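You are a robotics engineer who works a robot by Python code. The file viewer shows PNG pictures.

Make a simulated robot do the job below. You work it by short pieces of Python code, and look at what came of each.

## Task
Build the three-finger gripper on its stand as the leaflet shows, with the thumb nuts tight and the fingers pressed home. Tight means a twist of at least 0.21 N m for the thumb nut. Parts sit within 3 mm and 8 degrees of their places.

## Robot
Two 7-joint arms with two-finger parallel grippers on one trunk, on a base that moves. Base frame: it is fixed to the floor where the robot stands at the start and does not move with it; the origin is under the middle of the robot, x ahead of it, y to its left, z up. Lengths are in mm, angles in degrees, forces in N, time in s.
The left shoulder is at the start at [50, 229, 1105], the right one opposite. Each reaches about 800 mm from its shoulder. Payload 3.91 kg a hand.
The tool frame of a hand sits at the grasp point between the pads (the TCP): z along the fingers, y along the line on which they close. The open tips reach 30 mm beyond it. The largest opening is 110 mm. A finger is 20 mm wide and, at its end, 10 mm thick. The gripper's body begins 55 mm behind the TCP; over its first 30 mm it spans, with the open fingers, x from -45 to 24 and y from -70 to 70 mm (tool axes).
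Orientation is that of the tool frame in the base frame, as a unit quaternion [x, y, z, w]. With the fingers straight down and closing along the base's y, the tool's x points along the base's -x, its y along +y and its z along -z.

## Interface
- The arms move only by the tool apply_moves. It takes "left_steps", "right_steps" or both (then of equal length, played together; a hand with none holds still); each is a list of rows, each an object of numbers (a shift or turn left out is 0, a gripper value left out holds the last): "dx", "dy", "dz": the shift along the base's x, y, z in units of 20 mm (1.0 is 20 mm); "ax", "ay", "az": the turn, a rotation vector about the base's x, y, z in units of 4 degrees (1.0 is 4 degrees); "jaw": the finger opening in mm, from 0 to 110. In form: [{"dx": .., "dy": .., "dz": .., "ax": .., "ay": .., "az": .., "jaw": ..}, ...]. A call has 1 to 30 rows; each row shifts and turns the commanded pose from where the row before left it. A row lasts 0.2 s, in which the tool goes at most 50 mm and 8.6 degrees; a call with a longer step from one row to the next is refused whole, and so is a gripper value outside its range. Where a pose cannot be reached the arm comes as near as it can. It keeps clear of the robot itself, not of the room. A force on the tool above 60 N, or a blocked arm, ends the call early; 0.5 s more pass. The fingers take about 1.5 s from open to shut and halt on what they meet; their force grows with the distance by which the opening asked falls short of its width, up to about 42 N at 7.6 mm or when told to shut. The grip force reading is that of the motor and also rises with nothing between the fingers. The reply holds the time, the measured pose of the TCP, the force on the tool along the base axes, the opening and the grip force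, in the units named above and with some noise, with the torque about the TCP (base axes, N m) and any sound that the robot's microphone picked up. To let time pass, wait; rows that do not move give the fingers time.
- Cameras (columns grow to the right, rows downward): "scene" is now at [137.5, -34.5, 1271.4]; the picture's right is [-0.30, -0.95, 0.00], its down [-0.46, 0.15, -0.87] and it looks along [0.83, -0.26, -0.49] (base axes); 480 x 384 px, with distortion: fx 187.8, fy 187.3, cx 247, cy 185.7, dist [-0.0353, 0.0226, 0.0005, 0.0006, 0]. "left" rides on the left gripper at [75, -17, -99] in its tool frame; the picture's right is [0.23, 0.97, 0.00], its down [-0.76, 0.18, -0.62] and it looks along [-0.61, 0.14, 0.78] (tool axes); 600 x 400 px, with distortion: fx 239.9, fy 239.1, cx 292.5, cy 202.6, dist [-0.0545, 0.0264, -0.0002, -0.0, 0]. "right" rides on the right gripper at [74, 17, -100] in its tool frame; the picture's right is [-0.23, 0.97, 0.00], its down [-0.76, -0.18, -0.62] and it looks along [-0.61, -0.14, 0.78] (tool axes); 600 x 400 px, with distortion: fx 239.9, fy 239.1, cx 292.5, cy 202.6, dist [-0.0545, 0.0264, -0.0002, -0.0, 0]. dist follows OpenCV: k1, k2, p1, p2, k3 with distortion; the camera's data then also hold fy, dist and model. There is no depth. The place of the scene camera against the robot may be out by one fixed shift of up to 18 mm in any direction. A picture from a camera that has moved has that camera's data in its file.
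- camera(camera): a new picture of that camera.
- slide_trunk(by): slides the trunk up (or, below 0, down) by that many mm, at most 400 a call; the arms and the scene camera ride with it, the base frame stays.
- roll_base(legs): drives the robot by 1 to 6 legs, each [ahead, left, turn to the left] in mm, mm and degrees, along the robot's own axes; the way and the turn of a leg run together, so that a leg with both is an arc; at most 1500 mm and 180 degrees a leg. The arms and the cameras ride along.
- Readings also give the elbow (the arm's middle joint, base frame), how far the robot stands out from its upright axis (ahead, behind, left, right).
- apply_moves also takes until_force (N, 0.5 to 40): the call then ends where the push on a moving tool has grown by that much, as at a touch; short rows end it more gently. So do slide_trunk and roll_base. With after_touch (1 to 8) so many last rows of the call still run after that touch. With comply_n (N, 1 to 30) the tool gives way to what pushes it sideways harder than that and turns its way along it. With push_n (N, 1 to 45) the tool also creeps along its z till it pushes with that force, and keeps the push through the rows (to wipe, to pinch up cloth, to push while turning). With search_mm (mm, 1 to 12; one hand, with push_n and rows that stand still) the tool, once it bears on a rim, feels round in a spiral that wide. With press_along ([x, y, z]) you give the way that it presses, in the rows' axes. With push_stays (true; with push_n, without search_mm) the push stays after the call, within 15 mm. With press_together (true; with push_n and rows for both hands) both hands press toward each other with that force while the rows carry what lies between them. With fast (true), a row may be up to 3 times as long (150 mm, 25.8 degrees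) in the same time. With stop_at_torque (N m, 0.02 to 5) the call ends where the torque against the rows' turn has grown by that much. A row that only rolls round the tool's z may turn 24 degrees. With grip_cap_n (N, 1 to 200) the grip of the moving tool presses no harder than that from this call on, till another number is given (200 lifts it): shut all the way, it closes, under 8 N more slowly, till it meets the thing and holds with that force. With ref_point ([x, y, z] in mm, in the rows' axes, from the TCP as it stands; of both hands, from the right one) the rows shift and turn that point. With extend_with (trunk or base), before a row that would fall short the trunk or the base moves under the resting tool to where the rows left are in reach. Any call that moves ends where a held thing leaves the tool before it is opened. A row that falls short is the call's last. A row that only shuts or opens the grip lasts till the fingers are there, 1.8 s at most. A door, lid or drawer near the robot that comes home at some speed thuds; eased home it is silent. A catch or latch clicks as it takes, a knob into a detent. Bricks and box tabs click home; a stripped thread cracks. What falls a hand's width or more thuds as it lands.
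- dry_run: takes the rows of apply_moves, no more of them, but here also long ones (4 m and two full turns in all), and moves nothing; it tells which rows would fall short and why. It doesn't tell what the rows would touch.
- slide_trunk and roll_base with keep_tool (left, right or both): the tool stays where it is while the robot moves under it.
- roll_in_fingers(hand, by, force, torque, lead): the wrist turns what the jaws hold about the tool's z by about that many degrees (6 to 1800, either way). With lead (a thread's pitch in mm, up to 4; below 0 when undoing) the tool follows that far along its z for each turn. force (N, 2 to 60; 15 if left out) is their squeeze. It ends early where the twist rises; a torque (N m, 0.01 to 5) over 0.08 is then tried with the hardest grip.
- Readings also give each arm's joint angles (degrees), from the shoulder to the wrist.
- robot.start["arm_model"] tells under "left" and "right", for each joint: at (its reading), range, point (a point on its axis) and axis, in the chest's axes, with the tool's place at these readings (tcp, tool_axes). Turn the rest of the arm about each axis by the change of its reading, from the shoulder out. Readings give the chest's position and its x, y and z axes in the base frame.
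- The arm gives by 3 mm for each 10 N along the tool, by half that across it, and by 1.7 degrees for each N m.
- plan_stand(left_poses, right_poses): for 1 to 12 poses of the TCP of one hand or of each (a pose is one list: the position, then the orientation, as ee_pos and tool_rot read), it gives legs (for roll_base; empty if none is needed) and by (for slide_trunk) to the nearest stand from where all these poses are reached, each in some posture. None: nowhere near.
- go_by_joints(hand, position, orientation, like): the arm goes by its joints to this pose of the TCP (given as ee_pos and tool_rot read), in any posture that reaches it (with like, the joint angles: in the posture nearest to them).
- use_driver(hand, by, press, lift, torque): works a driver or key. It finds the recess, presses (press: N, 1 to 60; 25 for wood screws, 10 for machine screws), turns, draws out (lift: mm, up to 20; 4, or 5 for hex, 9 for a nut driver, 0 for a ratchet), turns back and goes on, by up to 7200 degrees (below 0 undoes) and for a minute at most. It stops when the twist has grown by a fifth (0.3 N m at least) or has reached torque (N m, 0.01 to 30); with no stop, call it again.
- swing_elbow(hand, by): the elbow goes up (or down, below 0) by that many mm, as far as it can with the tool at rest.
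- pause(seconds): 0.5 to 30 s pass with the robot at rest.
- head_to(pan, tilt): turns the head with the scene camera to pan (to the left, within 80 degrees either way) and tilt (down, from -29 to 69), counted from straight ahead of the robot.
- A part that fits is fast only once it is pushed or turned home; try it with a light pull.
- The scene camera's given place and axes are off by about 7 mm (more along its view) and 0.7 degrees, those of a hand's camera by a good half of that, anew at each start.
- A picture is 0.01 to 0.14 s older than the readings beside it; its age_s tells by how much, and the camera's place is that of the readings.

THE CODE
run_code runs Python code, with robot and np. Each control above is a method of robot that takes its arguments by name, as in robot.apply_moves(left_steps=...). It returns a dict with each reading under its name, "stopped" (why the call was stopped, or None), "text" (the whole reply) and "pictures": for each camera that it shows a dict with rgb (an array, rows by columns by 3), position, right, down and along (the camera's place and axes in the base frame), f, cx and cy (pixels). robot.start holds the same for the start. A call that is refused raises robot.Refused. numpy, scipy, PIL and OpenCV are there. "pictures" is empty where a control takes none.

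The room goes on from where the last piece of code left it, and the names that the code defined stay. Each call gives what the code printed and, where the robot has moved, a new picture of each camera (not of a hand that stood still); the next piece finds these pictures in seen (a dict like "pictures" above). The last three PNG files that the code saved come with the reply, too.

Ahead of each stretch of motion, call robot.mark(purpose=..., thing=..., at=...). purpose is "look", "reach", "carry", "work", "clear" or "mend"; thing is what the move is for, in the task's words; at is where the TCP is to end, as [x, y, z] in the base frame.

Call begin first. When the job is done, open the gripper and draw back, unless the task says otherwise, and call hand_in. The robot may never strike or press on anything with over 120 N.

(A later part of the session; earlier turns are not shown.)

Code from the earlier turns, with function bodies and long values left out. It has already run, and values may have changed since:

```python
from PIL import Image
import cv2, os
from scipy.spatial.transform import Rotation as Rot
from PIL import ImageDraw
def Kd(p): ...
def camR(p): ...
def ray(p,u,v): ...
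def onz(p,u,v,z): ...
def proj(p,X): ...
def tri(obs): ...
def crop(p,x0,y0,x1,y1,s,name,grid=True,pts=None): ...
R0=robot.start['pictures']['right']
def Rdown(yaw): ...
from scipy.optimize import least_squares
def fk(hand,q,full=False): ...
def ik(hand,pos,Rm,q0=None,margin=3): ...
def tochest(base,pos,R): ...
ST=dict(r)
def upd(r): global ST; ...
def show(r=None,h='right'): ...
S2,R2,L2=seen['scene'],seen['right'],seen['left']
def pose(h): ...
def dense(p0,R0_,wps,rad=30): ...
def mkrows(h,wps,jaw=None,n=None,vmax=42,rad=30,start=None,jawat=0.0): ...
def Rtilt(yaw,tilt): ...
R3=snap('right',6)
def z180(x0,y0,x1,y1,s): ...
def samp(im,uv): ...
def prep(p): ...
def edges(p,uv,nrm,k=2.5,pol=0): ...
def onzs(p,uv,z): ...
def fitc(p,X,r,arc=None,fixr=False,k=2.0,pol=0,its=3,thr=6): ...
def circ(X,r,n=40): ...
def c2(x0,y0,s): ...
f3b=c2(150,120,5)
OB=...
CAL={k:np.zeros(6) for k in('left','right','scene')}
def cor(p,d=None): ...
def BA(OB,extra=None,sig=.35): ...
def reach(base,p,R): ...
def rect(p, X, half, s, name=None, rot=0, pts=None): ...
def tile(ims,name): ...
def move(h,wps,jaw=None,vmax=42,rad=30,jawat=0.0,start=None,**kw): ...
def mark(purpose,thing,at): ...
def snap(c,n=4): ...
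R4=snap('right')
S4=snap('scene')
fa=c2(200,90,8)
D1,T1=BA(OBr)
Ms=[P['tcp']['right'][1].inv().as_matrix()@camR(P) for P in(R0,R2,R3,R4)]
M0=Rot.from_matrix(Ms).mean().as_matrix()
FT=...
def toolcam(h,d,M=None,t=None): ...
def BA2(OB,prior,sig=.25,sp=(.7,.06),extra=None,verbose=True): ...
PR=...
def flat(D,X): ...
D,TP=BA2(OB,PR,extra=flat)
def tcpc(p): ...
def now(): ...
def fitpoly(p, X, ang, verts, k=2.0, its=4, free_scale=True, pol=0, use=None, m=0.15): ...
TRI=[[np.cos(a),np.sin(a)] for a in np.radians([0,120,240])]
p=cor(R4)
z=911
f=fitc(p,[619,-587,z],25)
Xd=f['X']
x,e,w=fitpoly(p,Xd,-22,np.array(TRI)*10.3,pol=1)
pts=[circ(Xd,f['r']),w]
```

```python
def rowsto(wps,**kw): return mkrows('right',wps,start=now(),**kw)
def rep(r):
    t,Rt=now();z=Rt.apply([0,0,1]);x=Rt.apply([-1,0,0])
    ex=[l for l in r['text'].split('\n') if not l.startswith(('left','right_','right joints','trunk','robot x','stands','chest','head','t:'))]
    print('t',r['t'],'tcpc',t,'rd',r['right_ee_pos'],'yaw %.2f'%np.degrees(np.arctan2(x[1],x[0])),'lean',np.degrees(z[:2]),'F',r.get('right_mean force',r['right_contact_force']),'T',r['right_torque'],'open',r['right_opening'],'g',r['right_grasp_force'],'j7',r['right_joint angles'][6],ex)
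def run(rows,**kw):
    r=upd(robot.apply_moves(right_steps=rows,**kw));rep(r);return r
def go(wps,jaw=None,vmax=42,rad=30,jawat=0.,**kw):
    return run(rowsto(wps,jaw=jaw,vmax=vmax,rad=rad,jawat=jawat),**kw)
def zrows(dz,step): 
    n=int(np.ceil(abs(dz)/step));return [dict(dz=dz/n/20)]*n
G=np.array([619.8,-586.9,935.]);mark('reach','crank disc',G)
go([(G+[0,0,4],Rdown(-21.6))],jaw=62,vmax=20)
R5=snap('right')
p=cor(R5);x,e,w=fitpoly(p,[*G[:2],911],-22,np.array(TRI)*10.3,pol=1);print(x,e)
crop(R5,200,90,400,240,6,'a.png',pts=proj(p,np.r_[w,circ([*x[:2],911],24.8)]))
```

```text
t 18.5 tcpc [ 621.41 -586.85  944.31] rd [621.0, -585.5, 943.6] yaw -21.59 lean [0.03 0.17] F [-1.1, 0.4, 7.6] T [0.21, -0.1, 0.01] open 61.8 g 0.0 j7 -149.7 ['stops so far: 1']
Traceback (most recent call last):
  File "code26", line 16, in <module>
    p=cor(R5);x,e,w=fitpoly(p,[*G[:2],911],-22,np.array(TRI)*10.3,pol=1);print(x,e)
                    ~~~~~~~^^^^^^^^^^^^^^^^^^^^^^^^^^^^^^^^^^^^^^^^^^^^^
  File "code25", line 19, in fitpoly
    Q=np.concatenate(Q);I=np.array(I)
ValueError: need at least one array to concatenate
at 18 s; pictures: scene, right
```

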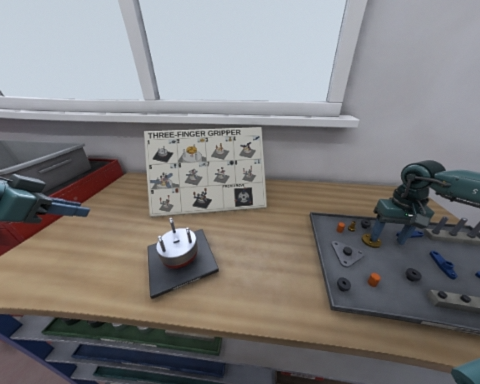

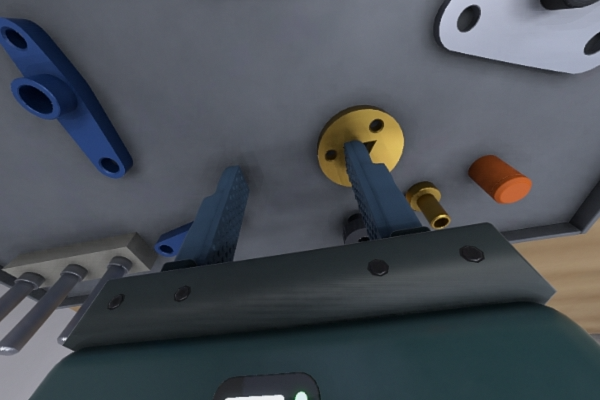

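```python
print(ST['text'])
for row in mkrows('right',[(G+[0,0,4],Rdown(-21.6))],start=tcpc(R4),jaw=62,vmax=20): print({k:round(v,3) for k,v in row.items()})
p=cor(R5);X=onz(p,361,146,911);f=fitc(p,X,24.8,arc=(-110,110),k=3);print(f['X'],f['r'],f['rms'])
print(proj(p,[TP['levB_boss'],TP['levB_long'],TP['plate2'],TP['capA'],TP['bushA']]))
crop(R5,200,90,460,250,6,'a.png',pts=proj(p,circ(f['X'],f['r'])))
S5=snap('scene')
tile([Image.fromarray(S[195:265,340:440]).resize((800,560),Image.BICUBIC) for S in(S4['rgb'],S5['rgb'])],'b.png')
```

```text
t: 18.5
left_ee_pos: [751.6, 219.2, 1077.6]
left_tool_rot: [0.331, 0.861, -0.125, 0.365]
left_contact_force: [-0.1, -0.7, -0.1]
left_torque: [0.02, 0.01, 0.0]
left_opening: 29.9
left_grasp_force: 0.0
left_joint angles: [97.4, 66.4, -91.5, 97.8, 103.6, -50.4, -16.2]
left_elbow: [378.0, 433.9, 1185.9]
right_ee_pos: [621.0, -585.5, 943.6]
right_tool_rot: [0.188, 0.982, 0.001, 0.0]
right_contact_force: [-1.1, 0.4, 7.6]
right_torque: [0.21, -0.1, 0.01]
right_opening: 61.8
right_grasp_force: 0.0
right_joint angles: [113.6, 85.0, -121.5, 91.9, -88.2, 82.0, -149.7]
right_elbow: [324.2, -609.3, 1175.5]
right joints allow a turn about the tool's z of: [320.0, -20.0]
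trunk travel left (down, up): [-386.0, 117.0]
robot x, y, heading: [211.4, -78.5, 2.6]
stands out: [594.0, 295.0, 567.0, 587.0]
chest position: [206.9, -79.6, 1165.5]
chest axes: [[0.9991, 0.0422, 0.0006], [-0.0422, 0.9991, -0.0005], [-0.0006, 0.0005, 1.0]]
head pan, tilt: [-15.0, 30.1]
stops so far: 1
{'dx': -0.03, 'dy': -0.003, 'dz': -0.494, 'ax': -0.017, 'ay': 0.015, 'az': 0.038, 'jaw': 62.0}
{'dx': -0.057, 'dy': -0.005, 'dz': -0.932, 'ax': -0.032, 'ay': 0.028, 'az': 0.071, 'jaw': 62.0}
{'dx': -0.019, 'dy': -0.002, 'dz': -0.311, 'ax': -0.011, 'ay': 0.009, 'az': 0.024, 'jaw': 62.0}
[ 631.99 -548.72  911.  ] 24.387975835406948 0.15766299151629326
[[ 35.53  93.98]
 [108.86 161.16]
 [467.18  12.45]
 [513.55 185.91]
 [441.4  217.14]]
at 18 s; pictures: a.png, b.png
```

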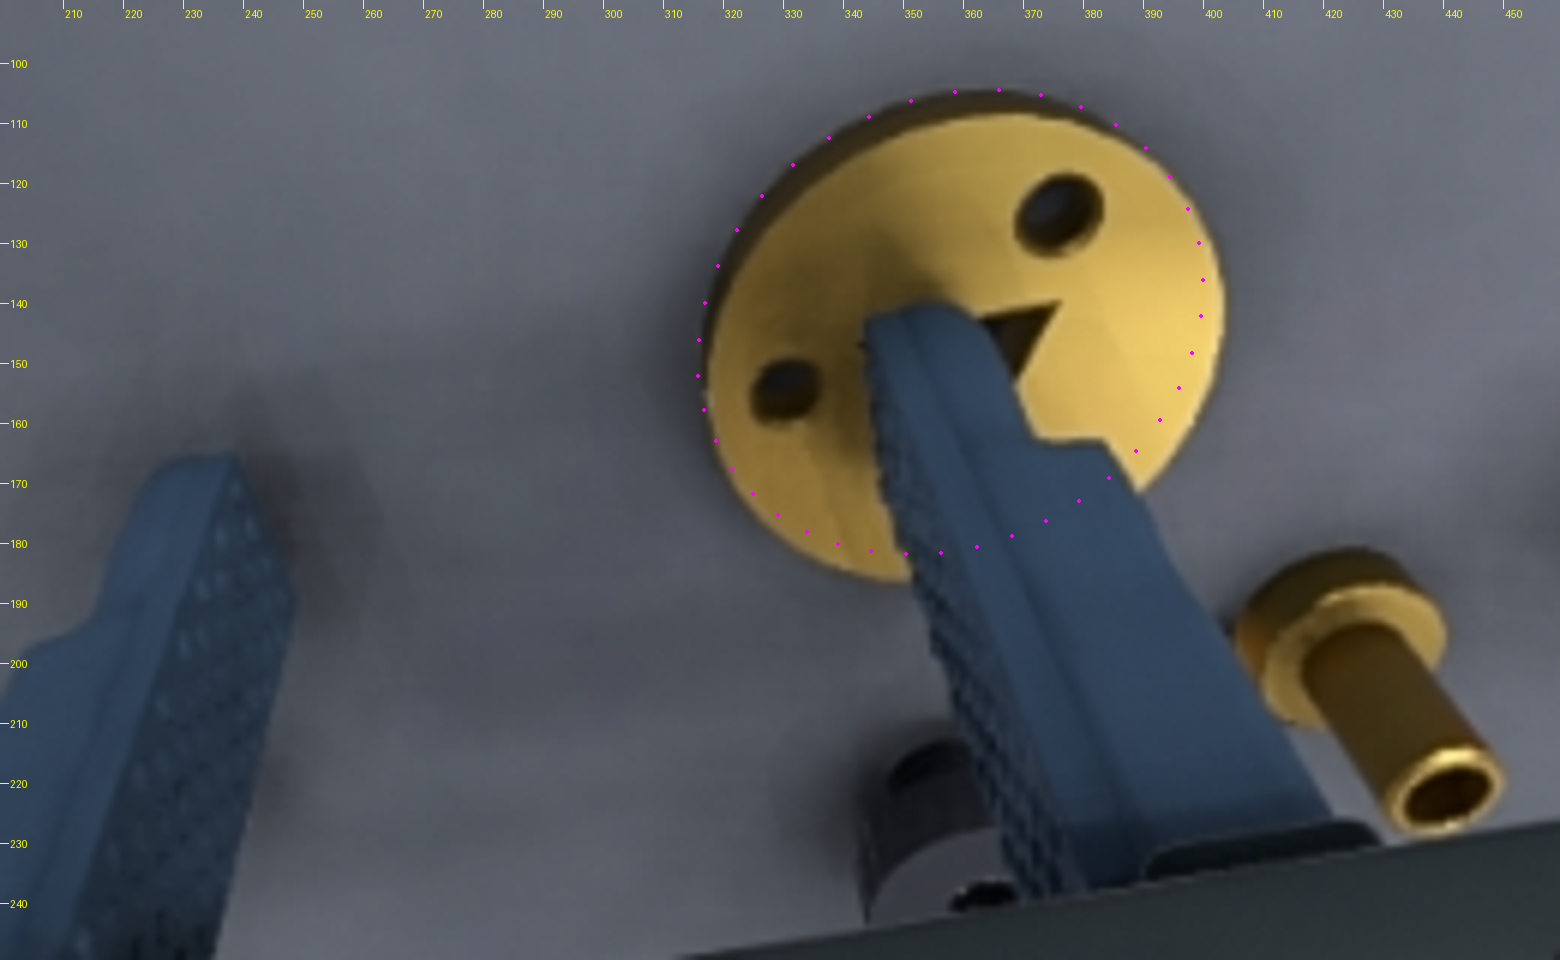

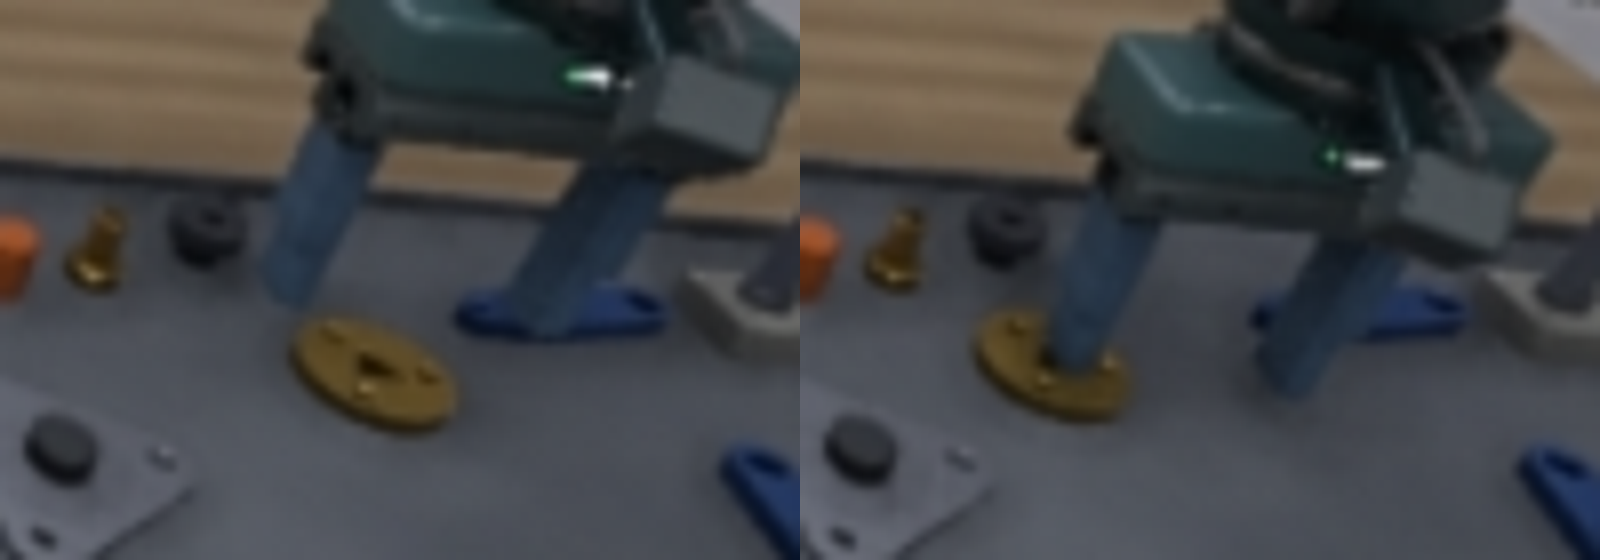

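```python
def pnp(p,X,uv,sp=(3,.15),sig=.2):
    f=lambda e:np.r_[(proj(cor(p,CAL[p['cam']]+e),X)-uv).ravel()/sig,e/np.repeat(sp,3)]
    s=least_squares(f,np.zeros(6),loss='soft_l1');return s.x,s.fun[:-6]*sig
RAD=dict(levB_boss=(6,1),levB_long=(4.2,1),levB_short=(3.3,1),plate2=(4.2,1),plate3=(4.2,1),bushA=(4,1),levA_long=(4.2,1))
for P,init in((R4,None),(R5,dict(levB_boss=(35,97),levB_long=(110,165),levB_short=(17,38),plate2=(469,18),bushA=(440.7,221.6),levA_long=(167,248)))):
    p=cor(P);Xs=[];uv=[];pts=[]
    for n,(r_,pol) in RAD.items():
        if init and n not in init: continue
        if not init and n=='levA_long': continue
        X=onz(p,*init[n],TP[n][2]) if init else TP[n]
        f=fitc(p,X,r_,pol=pol,k=3);print(n,f['X']-TP[n],round(f['r'],2),round(f['rms'],2),f['uv']);Xs.append(TP[n]);uv.append(f['uv']);pts.append(f['pts'])
    e,res=pnp(P,np.array(Xs),np.array(uv));print(e,res)
    q=cor(P,e);q.pop('raw');print('pnp tcp',tcpc(q)[0],'cam data',tcpc(P)[0],'reading',P['tcp']['right'][0])
crop(R5,0,0,600,300,3,'a.png',pts=np.concatenate(pts))
```

```text
levB_boss [ 1.12 -0.21  0.  ] 6.2 0.06 [81.33 84.74]
levB_long [1.14 0.12 0.  ] 5.27 0.09 [134.42 143.31]
levB_short [1.32 0.42 0.  ] 3.35 0.05 [68.09 36.01]
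plate2 [ 1.32 -0.22  0.  ] 4.63 0.04 [433.31  13.87]
plate3 [ 1.45 -0.26  0.  ] 4.58 0.05 [537.67  34.03]
bushA [ 1.6  -0.73  0.  ] 4.01 0.09 [420.74 189.64]
[-0.14 -0.85 -0.83 -0.01 -0.05 -0.15] [ 0.38 -0.25 -0.12 -0.05 -0.41  0.27 -0.1   0.13  0.07  0.05  0.24 -0.43]
pnp tcp [ 620.8  -586.25  973.87] cam data [ 621.91 -586.71  973.75] reading [ 621.5 -586.3  976.9]
levB_boss [ 1.19 -2.62  0.  ] 6.26 0.09 [36.09 99.62]
levB_long [ 1.78 -2.13  0.  ] 5.24 0.07 [109.72 164.98]
levB_short [ 1.27 -1.63  0.  ] 3.35 0.04 [16.05 38.87]
plate2 [ 2.49 -0.03  0.  ] 4.71 0.04 [468.09  18.48]
bushA [ 4.14 -1.37  0.  ] 4.26 0.09 [440.73 222.15]
levA_long [ 2.79 -2.54  0.  ] 5.13 0.13 [165.92 248.72]
[ 0.26 -2.63 -0.01  0.01 -0.17 -0.16] [ 0.88 -0.26 -0.1   0.07 -0.27  0.41 -0.    0.13  1.13 -0.24 -0.45 -0.2 ]
pnp tcp [ 619.64 -585.75  942.67] cam data [ 621.41 -586.85  944.31] reading [ 621.  -585.5  943.6]
at 18 s; pictures: a.png
```

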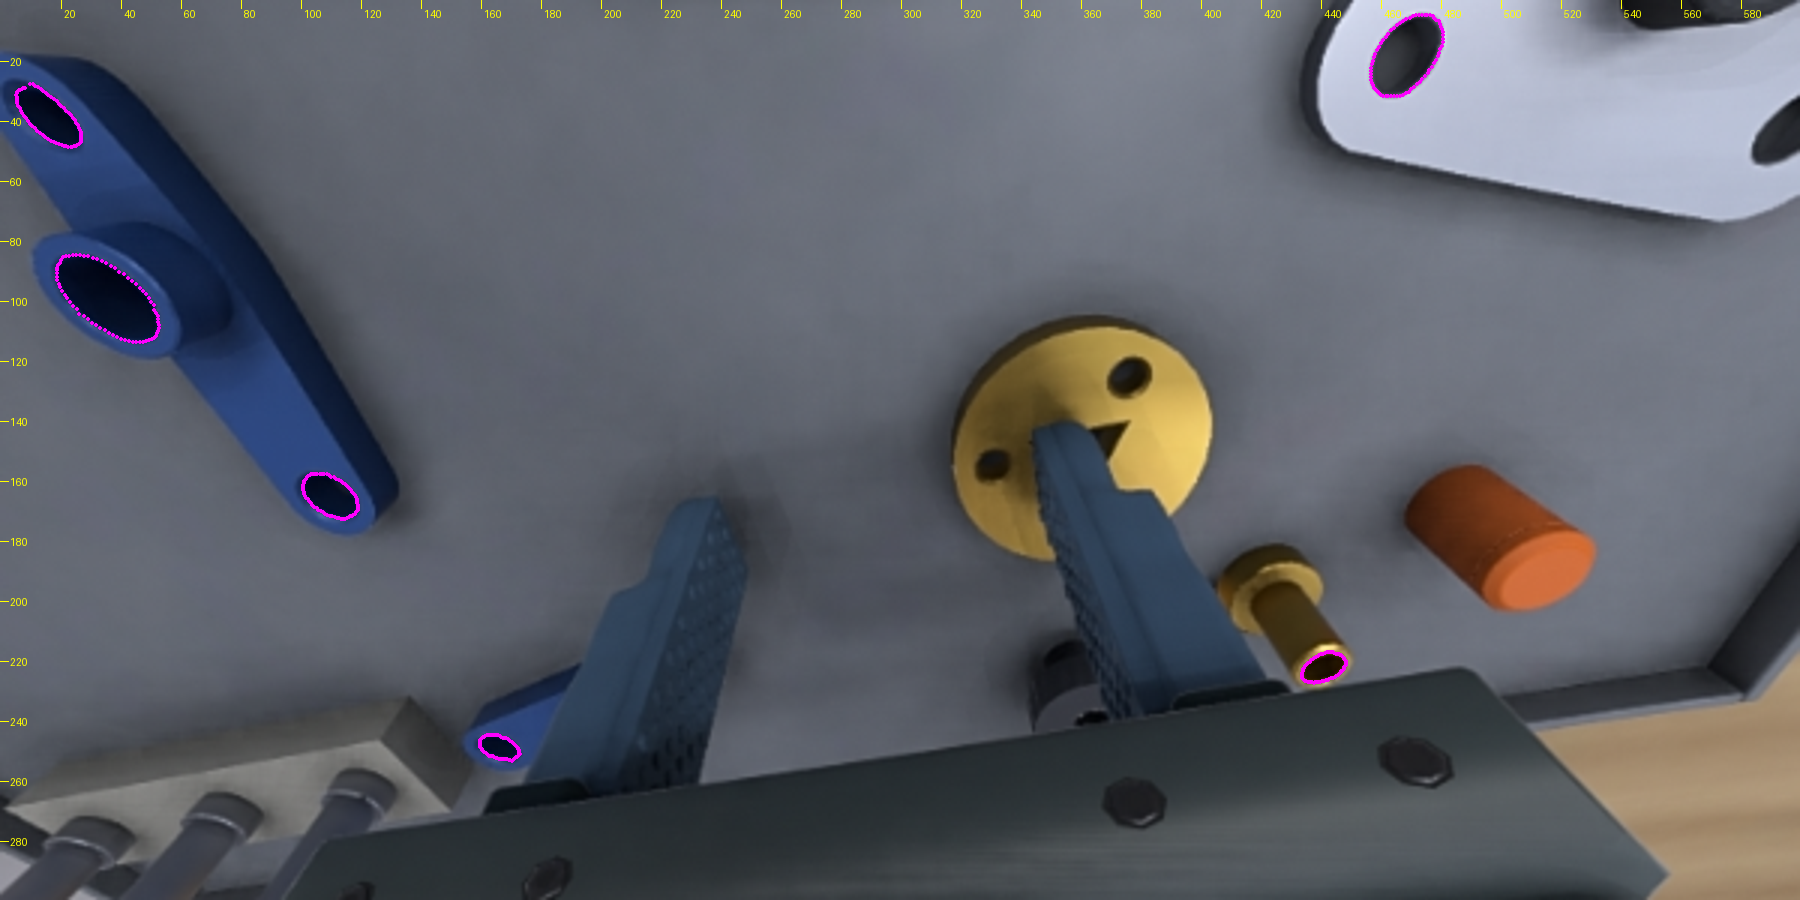

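```python
def fix(P,e): 
    q=cor(P,CAL[P['cam']]+e);return q
def tcpfix(P,e):
    # tool pose implied by the corrected camera
    q=fix(P,e);Rc=camR(q)@cv2.Rodrigues(np.radians(CAL['right'][3:]))[0].T;pos=q['position']-Rc@CAL['right'][:3];R=Rc@M0.T
    return pos-R@np.array([74,17,-100.]),Rot.from_matrix(R)
p=fix(R5,e);h=[]
for uv in((375.7,124.7),(330.3,154.3)):
    g=fitc(p,onz(p,*uv,910.7),3.5,pol=1);h.append(g['X']);print(g['X'],g['r'])
d=h[0]-h[1];ang=np.degrees(np.arctan2(d[1],d[0]));print(np.linalg.norm(d),ang)
d0=TP['d1']-TP['d2'];print(np.degrees(np.arctan2(d0[1],d0[0])))
Xd=(h[0]+h[1])/2+np.array([d[1],-d[0],0])/np.sqrt(12);print(Xd)
f=fitc(p,Xd,24.8,arc=(-130,130),k=1.5);print(f['X'],f['r'],f['rms'])
CMD=[tcpfix(R5,e)[0]-[0,0,2.8],Rdown(-21.6)];print(CMD[0],tcpfix(R5,e)[1].as_quat())
```

```text
[ 623.43 -533.65  910.7 ] 4.02978286911495
[ 624.63 -562.88  910.7 ] 3.435209622405454
29.253133887765596 92.36032812238761
93.52764533465133
[ 632.47 -547.92  910.7 ]
[ 632.72 -547.74  910.7 ] 24.824657259953774 0.06203702246971332
[ 619.65 -585.74  939.87] [ 0.19  0.98 -0.   -0.  ]
at 18 s; pictures: none, as the robot has not moved
```

```python
def track(rows):
    for q in rows:
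        CMD[0]=CMD[0]+20*np.array([q.get('dx',0),q.get('dy',0),q.get('dz',0)]);CMD[1]=Rot.from_rotvec(np.radians(4*np.array([q.get('ax',0),q.get('ay',0),q.get('az',0)])))*CMD[1]
def rep(r):
    t,Rt=now();z=Rt.apply([0,0,1]);x=Rt.apply([-1,0,0])
    ex=[l for l in r['text'].split('\n') if not l.startswith(('left','right_','right joints','trunk','robot x','stands','chest','head','t:','stops so far: %d'%NST))]
    print('t',r['t'],'CMD',CMD[0],'cam-CMD',t-CMD[0],'rd-CMD',np.array(r['right_ee_pos'])-CMD[0],'yaw %.2f'%np.degrees(np.arctan2(x[1],x[0])),'lean',np.degrees(z[:2]),'F',r.get('right_mean force',r['right_contact_force']),'T',r['right_torque'],'open',r['right_opening'],'g',r['right_grasp_force'],'j7',r['right_joint angles'][6],ex if ex else '')
NST=1
def run(rows,**kw):
    r=upd(robot.apply_moves(right_steps=rows,**kw));track(rows);rep(r);return r
def rowsto(wps,**kw): return mkrows('right',wps,start=(CMD[0].copy(),CMD[1]),**kw)
G=np.array([632.6,-547.8,937.]);mark('mend','crank disc (it shifted sideways)',G)
go([(CMD[0]+[0,0,17],None),(G+[0,0,20],None),(G+[0,0,11],Rdown(-22))],jaw=64,vmax=16,rad=8)
R6=snap('right')
```

```text
t 20.0 CMD [ 632.6 -547.8  948. ] cam-CMD [ 0.12  0.8  -1.21] rd-CMD [0.  1.4 0.6] yaw -21.62 lean [-0.4  0.1] F [0.3, -0.8, -0.1] T [0.01, 0.01, 0.03] open 64.0 g 0.1 j7 -142.8
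at 20 s; pictures: scene, right
```

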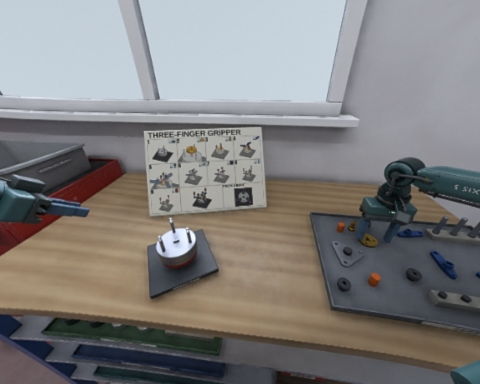

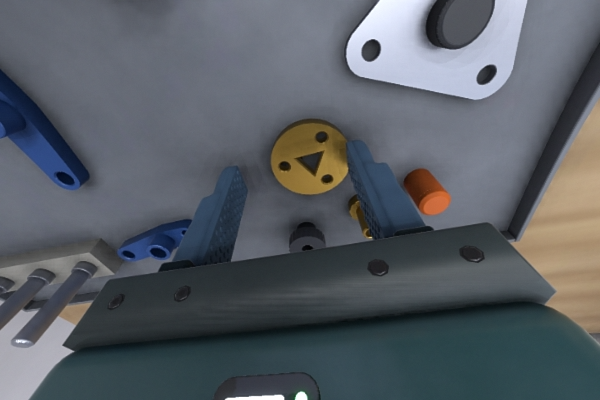

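```python
RAD=dict(levB_boss=(6.2,1),levB_long=(5.25,1),levB_short=(3.35,1),plate1=(4.6,1),plate2=(4.6,1),plate3=(4.6,1),levA_long=(5.2,1),levA_boss=(6.2,1),levA_short=(3.35,1))
def anchor(P,names,k=4,show=None,sp=(3,.12)):
    e=np.zeros(6)
    for it in range(2):
        p=fix(P,e);Xs=[];uv=[];pts=[];used=[]
        for n in names:
            u=proj(p,TP[n])[0]
            if not(8<u[0]<592 and 8<u[1]<330):continue
            f=fitc(p,TP[n],RAD[n][0],pol=RAD[n][1],k=k if it==0 else 1.5,arc=RAD[n][2] if len(RAD[n])>2 else None)
            if f['rms']<.2 and abs(f['r']-RAD[n][0])<.5: Xs.append(TP[n]);uv.append(f['uv']);pts.append(f['pts']);used.append(n)
        e,res=pnp(P,np.array(Xs),np.array(uv),sp=sp)
    P['e']=e;P['obs']=dict(zip(used,uv));t,Rt=tcpfix(P,e);print('anchor',used,'res',res,'tcp-CMD',t-CMD[0],'drot',np.degrees((Rt*CMD[1].inv()).as_rotvec()))
    return fix(P,e),t,Rt
p,t,Rt=anchor(R6,list(RAD))
X=onz(p,311,160,910.7);x,e,w=fitpoly(p,X,-22,np.array(TRI)*10.3,pol=1);print(x,e)
f=fitc(p,[*x[:2],910.7],24.8,k=1.5);print(f['X'],f['r'],f['rms'])
crop(R6,200,90,460,250,6,'a.png',pts=proj(p,np.r_[circ(f['X'],f['r']),w]))
```

```text
anchor ['levB_long', 'plate2', 'plate3', 'levA_long', 'levA_boss', 'levA_short'] res [ 0.07  0.09  0.06  0.05 -0.02 -0.1  -0.24 -0.03  0.42 -0.51 -0.47  0.36] tcp-CMD [-0.74  1.29 -0.96] drot [0.06 0.42 0.43]
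[ 636.16 -536.31  -18.28    1.02] 0.06402300383403814
[ 636.26 -536.97  910.7 ] 24.829264145918224 0.045500791570165754
at 20 s; pictures: a.png
```

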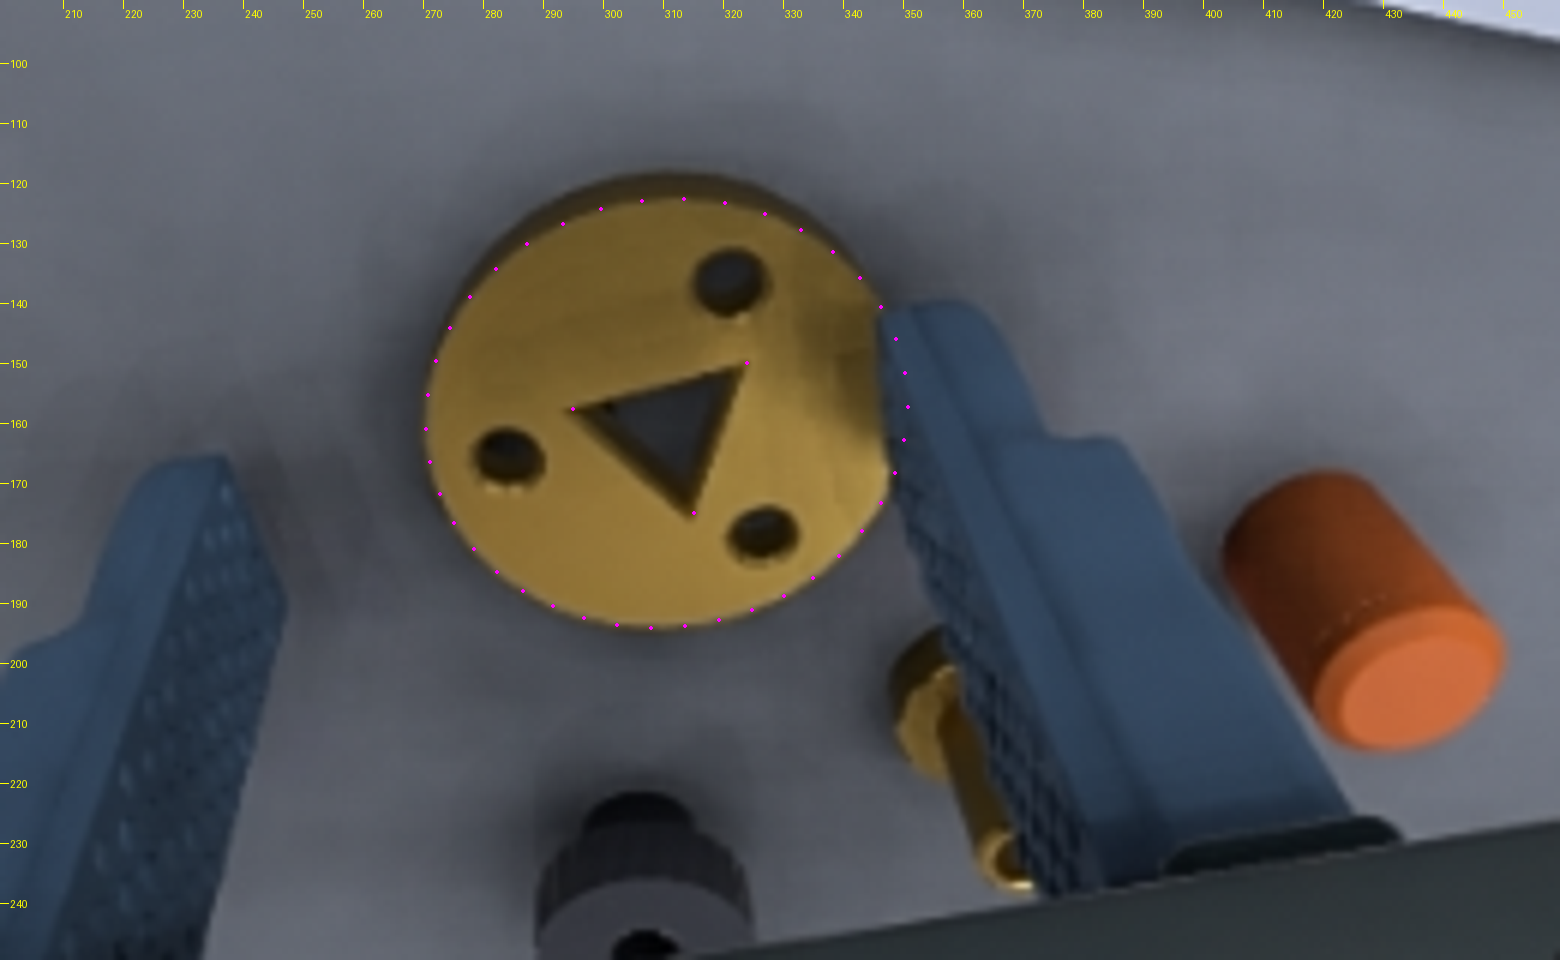

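```python
CMD=[t.copy(),Rt]
G=np.array([636.2,-536.6,936.8]);mark('reach','crank disc',G)
rows=rowsto([(G+[0,0,9],Rdown(-18.3))],vmax=10,jaw=64)+zrows(-6,3)+zrows(-3,1)
run(rows,until_force=3)
R7=snap('right');p,t,Rt=anchor(R7,list(RAD))
x,e,w=fitpoly(p,[*G[:2],910.7],-18.3,np.array(TRI)*10.3,pol=1);print(x,e)
```

```text
t 21.8 CMD [ 636.2 -536.6  936.8] cam-CMD [ 1.41 -1.83  1.31] rd-CMD [ 0.6 -2.6  1.4] yaw -18.76 lean [0.12 0.03] F [0.6, 0.2, 0.4] T [0.01, 0.01, -0.03] open 64.0 g 0.1 j7 -144.1 
anchor ['levB_long', 'plate2', 'plate3', 'levA_long', 'levA_boss', 'levA_short'] res [-0.04  0.03  0.01  0.07 -0.01 -0.08 -0.3  -0.01  0.34 -0.67  0.04  0.31] tcp-CMD [ 0.04 -1.89  0.31] drot [-0.05 -0.04 -0.46]
[ 636.16 -536.14  -18.34    1.02] 0.062258507937799745
at 22 s; pictures: scene, right
```

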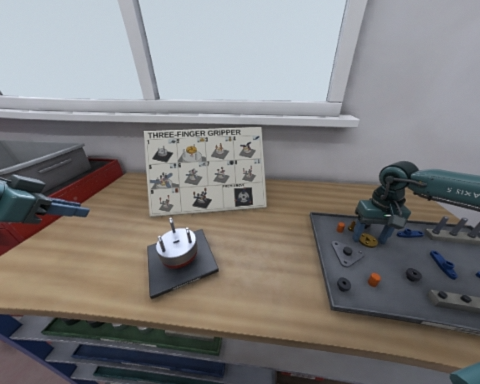

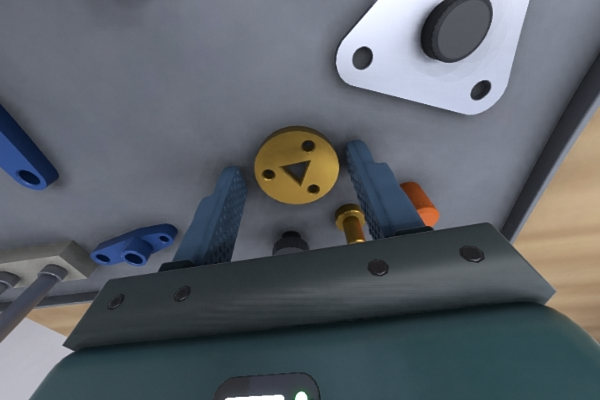

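```python
run([dict(dx=0.3/20,dy=1.3/20,dz=-.7/20,az=.3/4,jaw=54),dict(jaw=0)],grip_cap_n=25)
R8=snap('right');p,t,Rt=anchor(R8,list(RAD))
x,e,w=fitpoly(p,[*G[:2],910.7],-18.3,np.array(TRI)*10.3,pol=1);print(x,e,'in tool',Rt.inv().apply([*x[:2],910.7]-t))
```

```text
t 22.9 CMD [ 636.5 -535.3  936.1] cam-CMD [ 1.44 -3.02 -0.21] rd-CMD [ 0.1 -2.9  1.8] yaw -18.23 lean [ 0.16 -0.02] F [-0.3, -0.1, -0.7] T [0.01, -0.04, -0.02] open 49.7 g 24.7 j7 -144.4 
anchor ['levB_long', 'plate2', 'plate3', 'levA_long', 'levA_boss', 'levA_short'] res [-0.05  0.03 -0.04  0.11  0.03 -0.09 -0.44 -0.04  0.17 -0.72  0.16  0.32] tcp-CMD [-0.25 -2.05 -0.19] drot [-0.05 -0.09 -0.22]
[ 635.96 -536.99  -18.68    1.01] 0.05187397859143583 in tool [ 0.44  0.26 25.21]
at 23 s; pictures: scene, right
```

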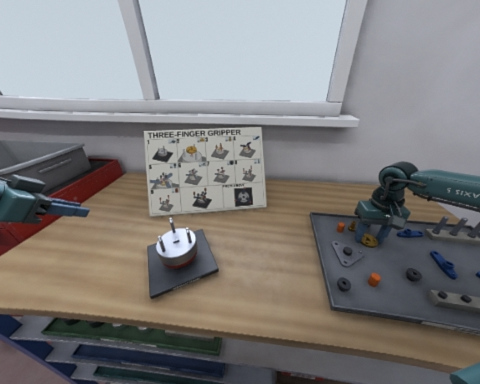

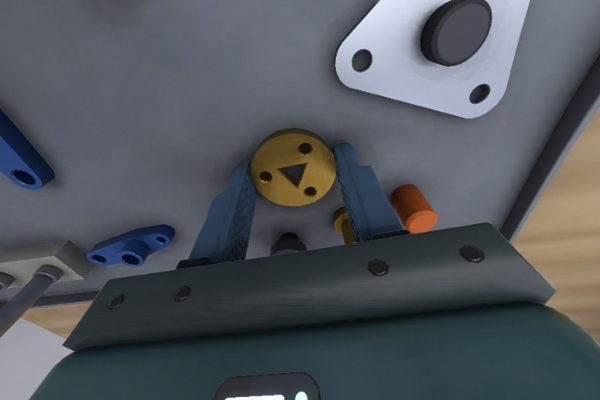

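```python
CMD=[t.copy(),Rt]
C=np.array([699.,0,968.]);mark('carry','crank disc',C+[0,0,32])
rows=rowsto([(CMD[0]+[0,0,90],None),(C+[-10,-130,112],Rdown(8)),(C+[0,0,100],Rdown(13.3))],rad=40)
print(len(rows),robot.dry_run(right_steps=rows)['text'])
run(rows)
R9=snap('right');L9=snap('left');S9=snap('scene')
crop(R9,160,0,420,220,6,'a.png');crop(L9,0,0,220,170,6,'b.png')
```

```text
17 every row is in reach
t 26.8 CMD [ 699.   -0. 1068.] cam-CMD [ 1.77 -0.01 -1.46] rd-CMD [0.9 0.3 0.4] yaw 13.17 lean [0.26 0.11] F [0.8, -1.1, -1.5] T [0.06, -0.01, 0.04] open 49.7 g 24.5 j7 -127.4
at 27 s; pictures: scene, right, a.png, b.png
```

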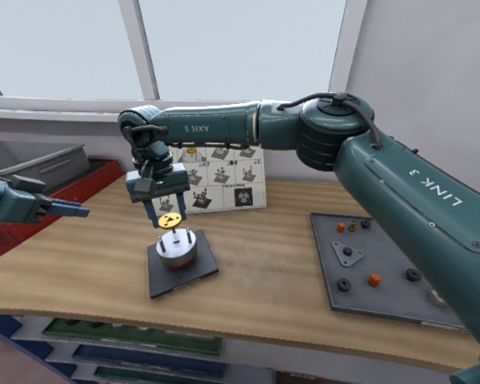

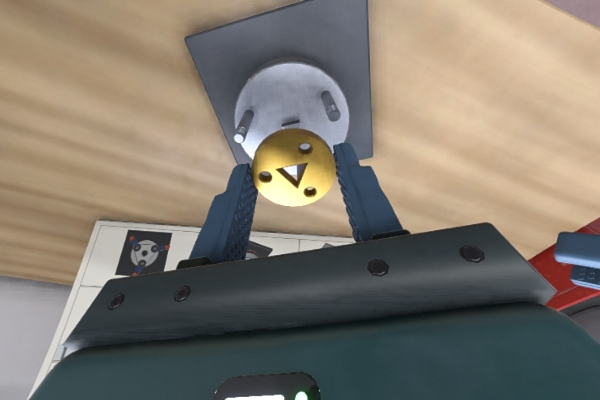

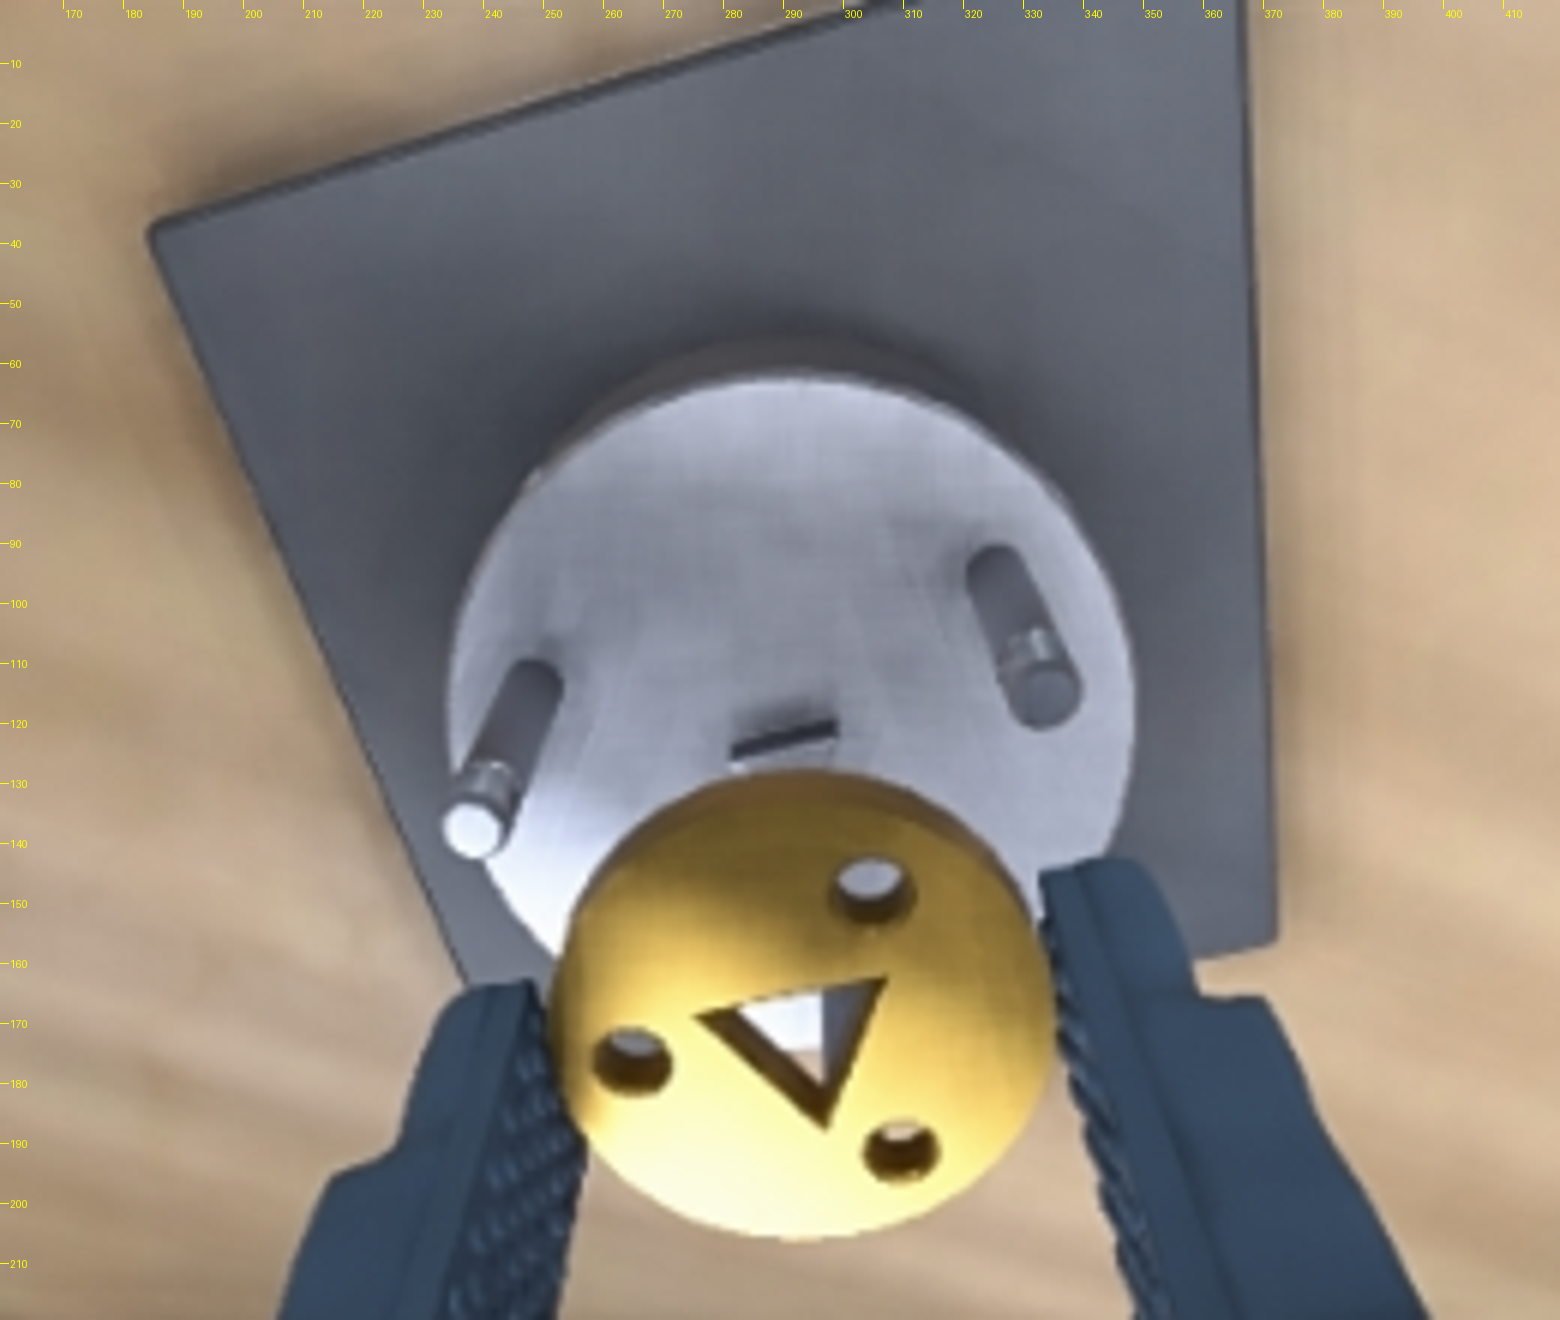

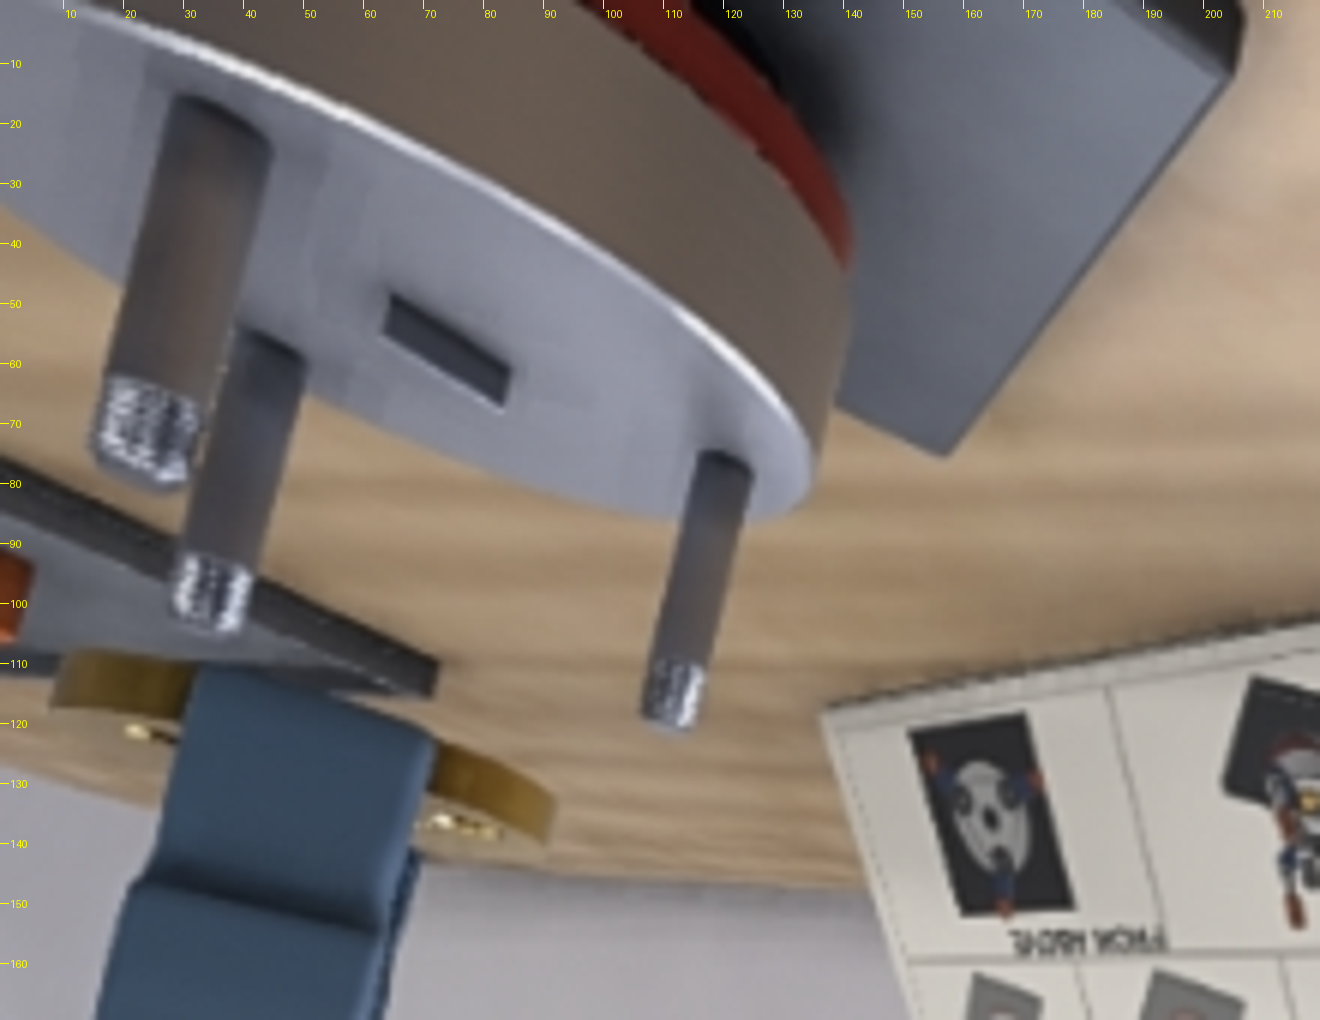

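```python
def pj(p,X):
    K,d=Kd(p);c=(X-np.array(p['position']))@np.array([p['right'],p['down'],p['along']]).T;x=c[:,0]/c[:,2];y=c[:,1]/c[:,2];r2=x*x+y*y;k=1+d[0]*r2+d[1]*r2*r2
    return np.c_[K[0,0]*(x*k+2*d[2]*x*y+d[3]*(r2+2*x*x))+K[0,2],K[1,1]*(y*k+d[2]*(r2+2*y*y)+2*d[3]*x*y)+K[1,2]]
def Arc(p,X,r,a0=-180,a1=170,n=18):
    X=np.array(X,float);v=np.array(p['position'])-X;a=np.arctan2(v[1],v[0])+np.radians(np.linspace(a0,a1,n))
    return X+r*np.c_[np.cos(a),np.sin(a),0*a],np.c_[-np.sin(a),np.cos(a),0*a]
def Line(a,b,n=8,m=.12):
    a=np.array(a,float);b=np.array(b,float);t=np.linspace(m,1-m,n);return a+t[:,None]*(b-a),np.tile((b-a)/np.linalg.norm(b-a),(n,1))
def Sil(p,X,r,z0,z1,sides=(1,-1),n=8,dxy=(0,0)):
    v=np.array(p['position'])[:2]-np.array(X[:2]);a0=np.arctan2(v[1],v[0]);da=np.arccos(r/np.linalg.norm(v));o=[]
    for s in sides:
        c=np.array(X[:2])+r*np.array([np.cos(a0+s*da),np.sin(a0+s*da)]);o.append(Line([*c,z0],[*(c+np.array(dxy)),z1],n,0))
    return np.concatenate([a for a,b in o]),np.concatenate([b for a,b in o])
def mfit(model,x0,sig,ks=(3,2,1.3,1.3),thr=5,verbose=True):
    # model(x: dict) -> list of (camera, [ (X,T), ... ]); sig: prior sigma of the free names
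    names=list(sig);x=dict(x0);v0=np.array([x0[n] for n in names],float);sg=np.array([sig[n] for n in names],float);v=v0.copy()
    def ev(v):
        d=dict(x0);d.update(zip(names,v));return [(p,np.concatenate([a for a,b in L]),np.concatenate([b for a,b in L])) for p,L in model(d)]
    for k in ks:
        ob=[]
        for p,X,T in ev(v):
            uv=pj(p,X);tg_=pj(p,X+.05*T)-uv;n=np.c_[tg_[:,1],-tg_[:,0]];n/=np.linalg.norm(n,axis=1)[:,None]
            q,m=edges(p.get('raw',p),uv,n,k);w=np.sqrt(np.minimum(m,30)/30)*(m>thr)*(uv.min(1)>1.5)*(uv[:,0]<598);ob.append((q,n,w))
        def f(v): return np.r_[np.concatenate([((pj(p,X)-q)*n).sum(1)*w/.3 for (p,X,T),(q,n,w) in zip(ev(v),ob)]),(v-v0)/sg]
        s=least_squares(f,v,loss='cauchy' if k<2.5 else 'soft_l1',f_scale=1.0 if k<1.9 else 2.,x_scale=np.minimum(sg,1));v=s.x
    sd=np.sqrt(np.diag(np.linalg.pinv(s.jac.T@s.jac)));x.update(zip(names,v));W=np.concatenate([o[2] for o in ob])>0;e=abs(s.fun[:len(W)][W])*.3
    if verbose: print('fit n %d/%d med %.2f p80 %.2f'%(W.sum(),len(W),np.median(e),np.percentile(e,80)),' '.join('%s=%.2f(%.2f)'%(n,a,b) for n,a,b in zip(names,v,sd)))
    return x,[(p,X) for p,X,T in ev(v)]
def view(p,X,half,n=760,pts=None,asp=1.):
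    # virtual level camera at the same place, looking at X (z up in the picture)
    o=np.array(p['position']);a=np.array(X,float)-o;D=np.linalg.norm(a);a/=D;r=np.cross(a,[0,0,1.]);r/=np.linalg.norm(r);dn=np.cross(a,r);s=n/2/half;m=int(n*asp)
    gx,gy=np.meshgrid((np.arange(n)+.5-n/2)/s,(np.arange(m)+.5-m/2)/s);W=np.array(X,float)+gx.reshape(-1,1)*r+gy.reshape(-1,1)*dn;uv=pj(p,W).astype(np.float32)
    I=Image.fromarray(cv2.remap(p['rgb'],uv[:,0].reshape(m,n),uv[:,1].reshape(m,n),cv2.INTER_CUBIC));dr=ImageDraw.Draw(I)
    if pts is not None:
        c=np.atleast_2d(pts)-o;k=D/(c@a)
        for u,v in zip(n/2+s*k*(c@r),m/2+s*k*(c@dn)): dr.ellipse([u-1.1,v-1.1,u+1.1,v+1.1],fill=(255,0,255))
    return I
def pol(r,a): return np.array([r*np.cos(np.radians(a)),r*np.sin(np.radians(a)),0.])
def shifted(p,d,rv=None):
    q=dict(p);q['position']=np.array(p['position'])+np.array(d,float)
    if rv is not None:
        R=cv2.Rodrigues(np.radians(np.array(rv,float)))[0];q['right'],q['down'],q['along']=R@p['right'],R@p['down'],R@p['along']
    return q
fr9=c2(160,0,6);fl9=c2(0,0,6);pr=cor(R9);pl=cor(L9)
for n,o in dict(topR=[(pr,*fr9(472,830)),(pl,*fl9(207,618))],topL=[(pr,*fr9(1046,697)),(pl,*fl9(140,465))],baseL=[(pr,*fr9(994,573)),(pl,*fl9(222,133))],baseR=[(pr,*fr9(535,686)),(pl,*fl9(268,350))],shL=[(pr,*fr9(839,738)),(pl,*fl9(382,331))],c4=[(pr,*fr9(1278,938)),(pl,*fl9(1233,75))]).items(): print(n,tri(o))
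```

```text
topR (array([ 689.76,  -36.29, 1012.76]), [1.1, 1.1])
topL (array([ 674.84,   24.91, 1013.48]), [1.2, 1.2])
baseL (array([674.36,  24.47, 969.18]), [0.8, 0.8])
baseR (array([688.71, -35.53, 968.62]), [0.9, 0.9])
shL (array([693.47,   4.94, 974.5 ]), [1.2, 1.2])
c4 (array([757.41,  93.61, 910.01]), [0.3, 0.3])
at 27 s; pictures: none, as the robot has not moved
```

```python
def posts(x): return [np.array([x['cx'],x['cy'],0])+pol(x['Rp'],x['a']+k) for k in(0,120,240)]  # B, L, R
def shaft(x): return [np.array([x['cx'],x['cy'],0])+pol(x['Rs'],x['a']+x['sa']+k) for k in(0,120,240)]
def ez(z): return np.array([0,0,z],float)
def m9(x):
    P=posts(x);Sv=shaft(x);c=np.array([x['cx'],x['cy'],0]);z=x['z'];zt=z+x['hp'];q=shifted(pl,[x['lx'],x['ly'],x['lz']],[x['la'],x['lb'],x['lc']])
    A=[Sil(pr,P[1],x['rp'],z+2,z+30),Sil(pr,P[2],x['rp'],z+2,z+30),Arc(pr,P[1]+ez(z),x['rp'],-70,70,7),Arc(pr,P[2]+ez(z),x['rp'],-70,70,7),Arc(pr,P[2]+ez(zt),x['rt'],-180,150,12),Arc(pr,P[1]+ez(zt-.4),x['rt']+.3,110,250,7),
       Arc(pr,c+ez(z),x['Rh'],-110,110,24),Line(Sv[1]+ez(z),Sv[2]+ez(z)),Line(Sv[1]+ez(z+x['hs']),Sv[2]+ez(z+x['hs']))]
    B=[Sil(q,Pk,x['rp'],z+3,z+30) for Pk in P]+[Arc(q,Pk+ez(z),x['rp'],-50,50,5) for Pk in P]+[Arc(q,Pk+ez(zt),x['rt'],140,220,4) for Pk in P]+[Line(Sv[0]+ez(z),Sv[1]+ez(z)),Line(Sv[0]+ez(z+x['hs']),Sv[1]+ez(z+x['hs'])),Line(Sv[0]+ez(z),Sv[0]+ez(z+x['hs']),4,.25),Line(Sv[1]+ez(z),Sv[1]+ez(z+x['hs']),4,.25),Arc(q,c+ez(z),x['Rh'],110,165,10)]
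    return [(pr,A),(q,B)]
x0=dict(cx=699.1,cy=-1.3,z=968.9,a=13.4,Rp=35.6,rp=3.9,rt=3.5,hp=44.3,Rh=48,Rs=9.3,hs=5.5,sa=0,lx=0,ly=0,lz=0,la=0,lb=0,lc=0)
sg=dict(cx=3,cy=3,z=1.5,a=2,Rp=1,rp=.5,rt=.5,hp=2,Rh=3,Rs=1,hs=1,sa=3,lx=2,ly=2,lz=2,la=.2,lb=.2,lc=.2)
SM,o=mfit(m9,x0,sg,ks=(4,3,2,1.3,1.3))
tile([view(p,[699,-1,990],60,pts=X) for p,X in o],'a.png')
```

```text
fit n 197/214 med 0.09 p80 0.21 cx=700.03(0.38) cy=-1.34(0.04) z=969.00(1.01) a=13.34(0.13) Rp=35.83(0.19) rp=3.84(0.03) rt=3.74(0.13) hp=45.07(0.32) Rh=46.79(0.25) Rs=8.66(0.11) hs=6.68(0.13) sa=0.80(0.69) lx=3.28(0.83) ly=-0.30(1.49) lz=-0.33(0.95) la=-0.26(0.16) lb=0.10(0.12) lc=-0.26(0.15)
at 27 s; pictures: a.png
```

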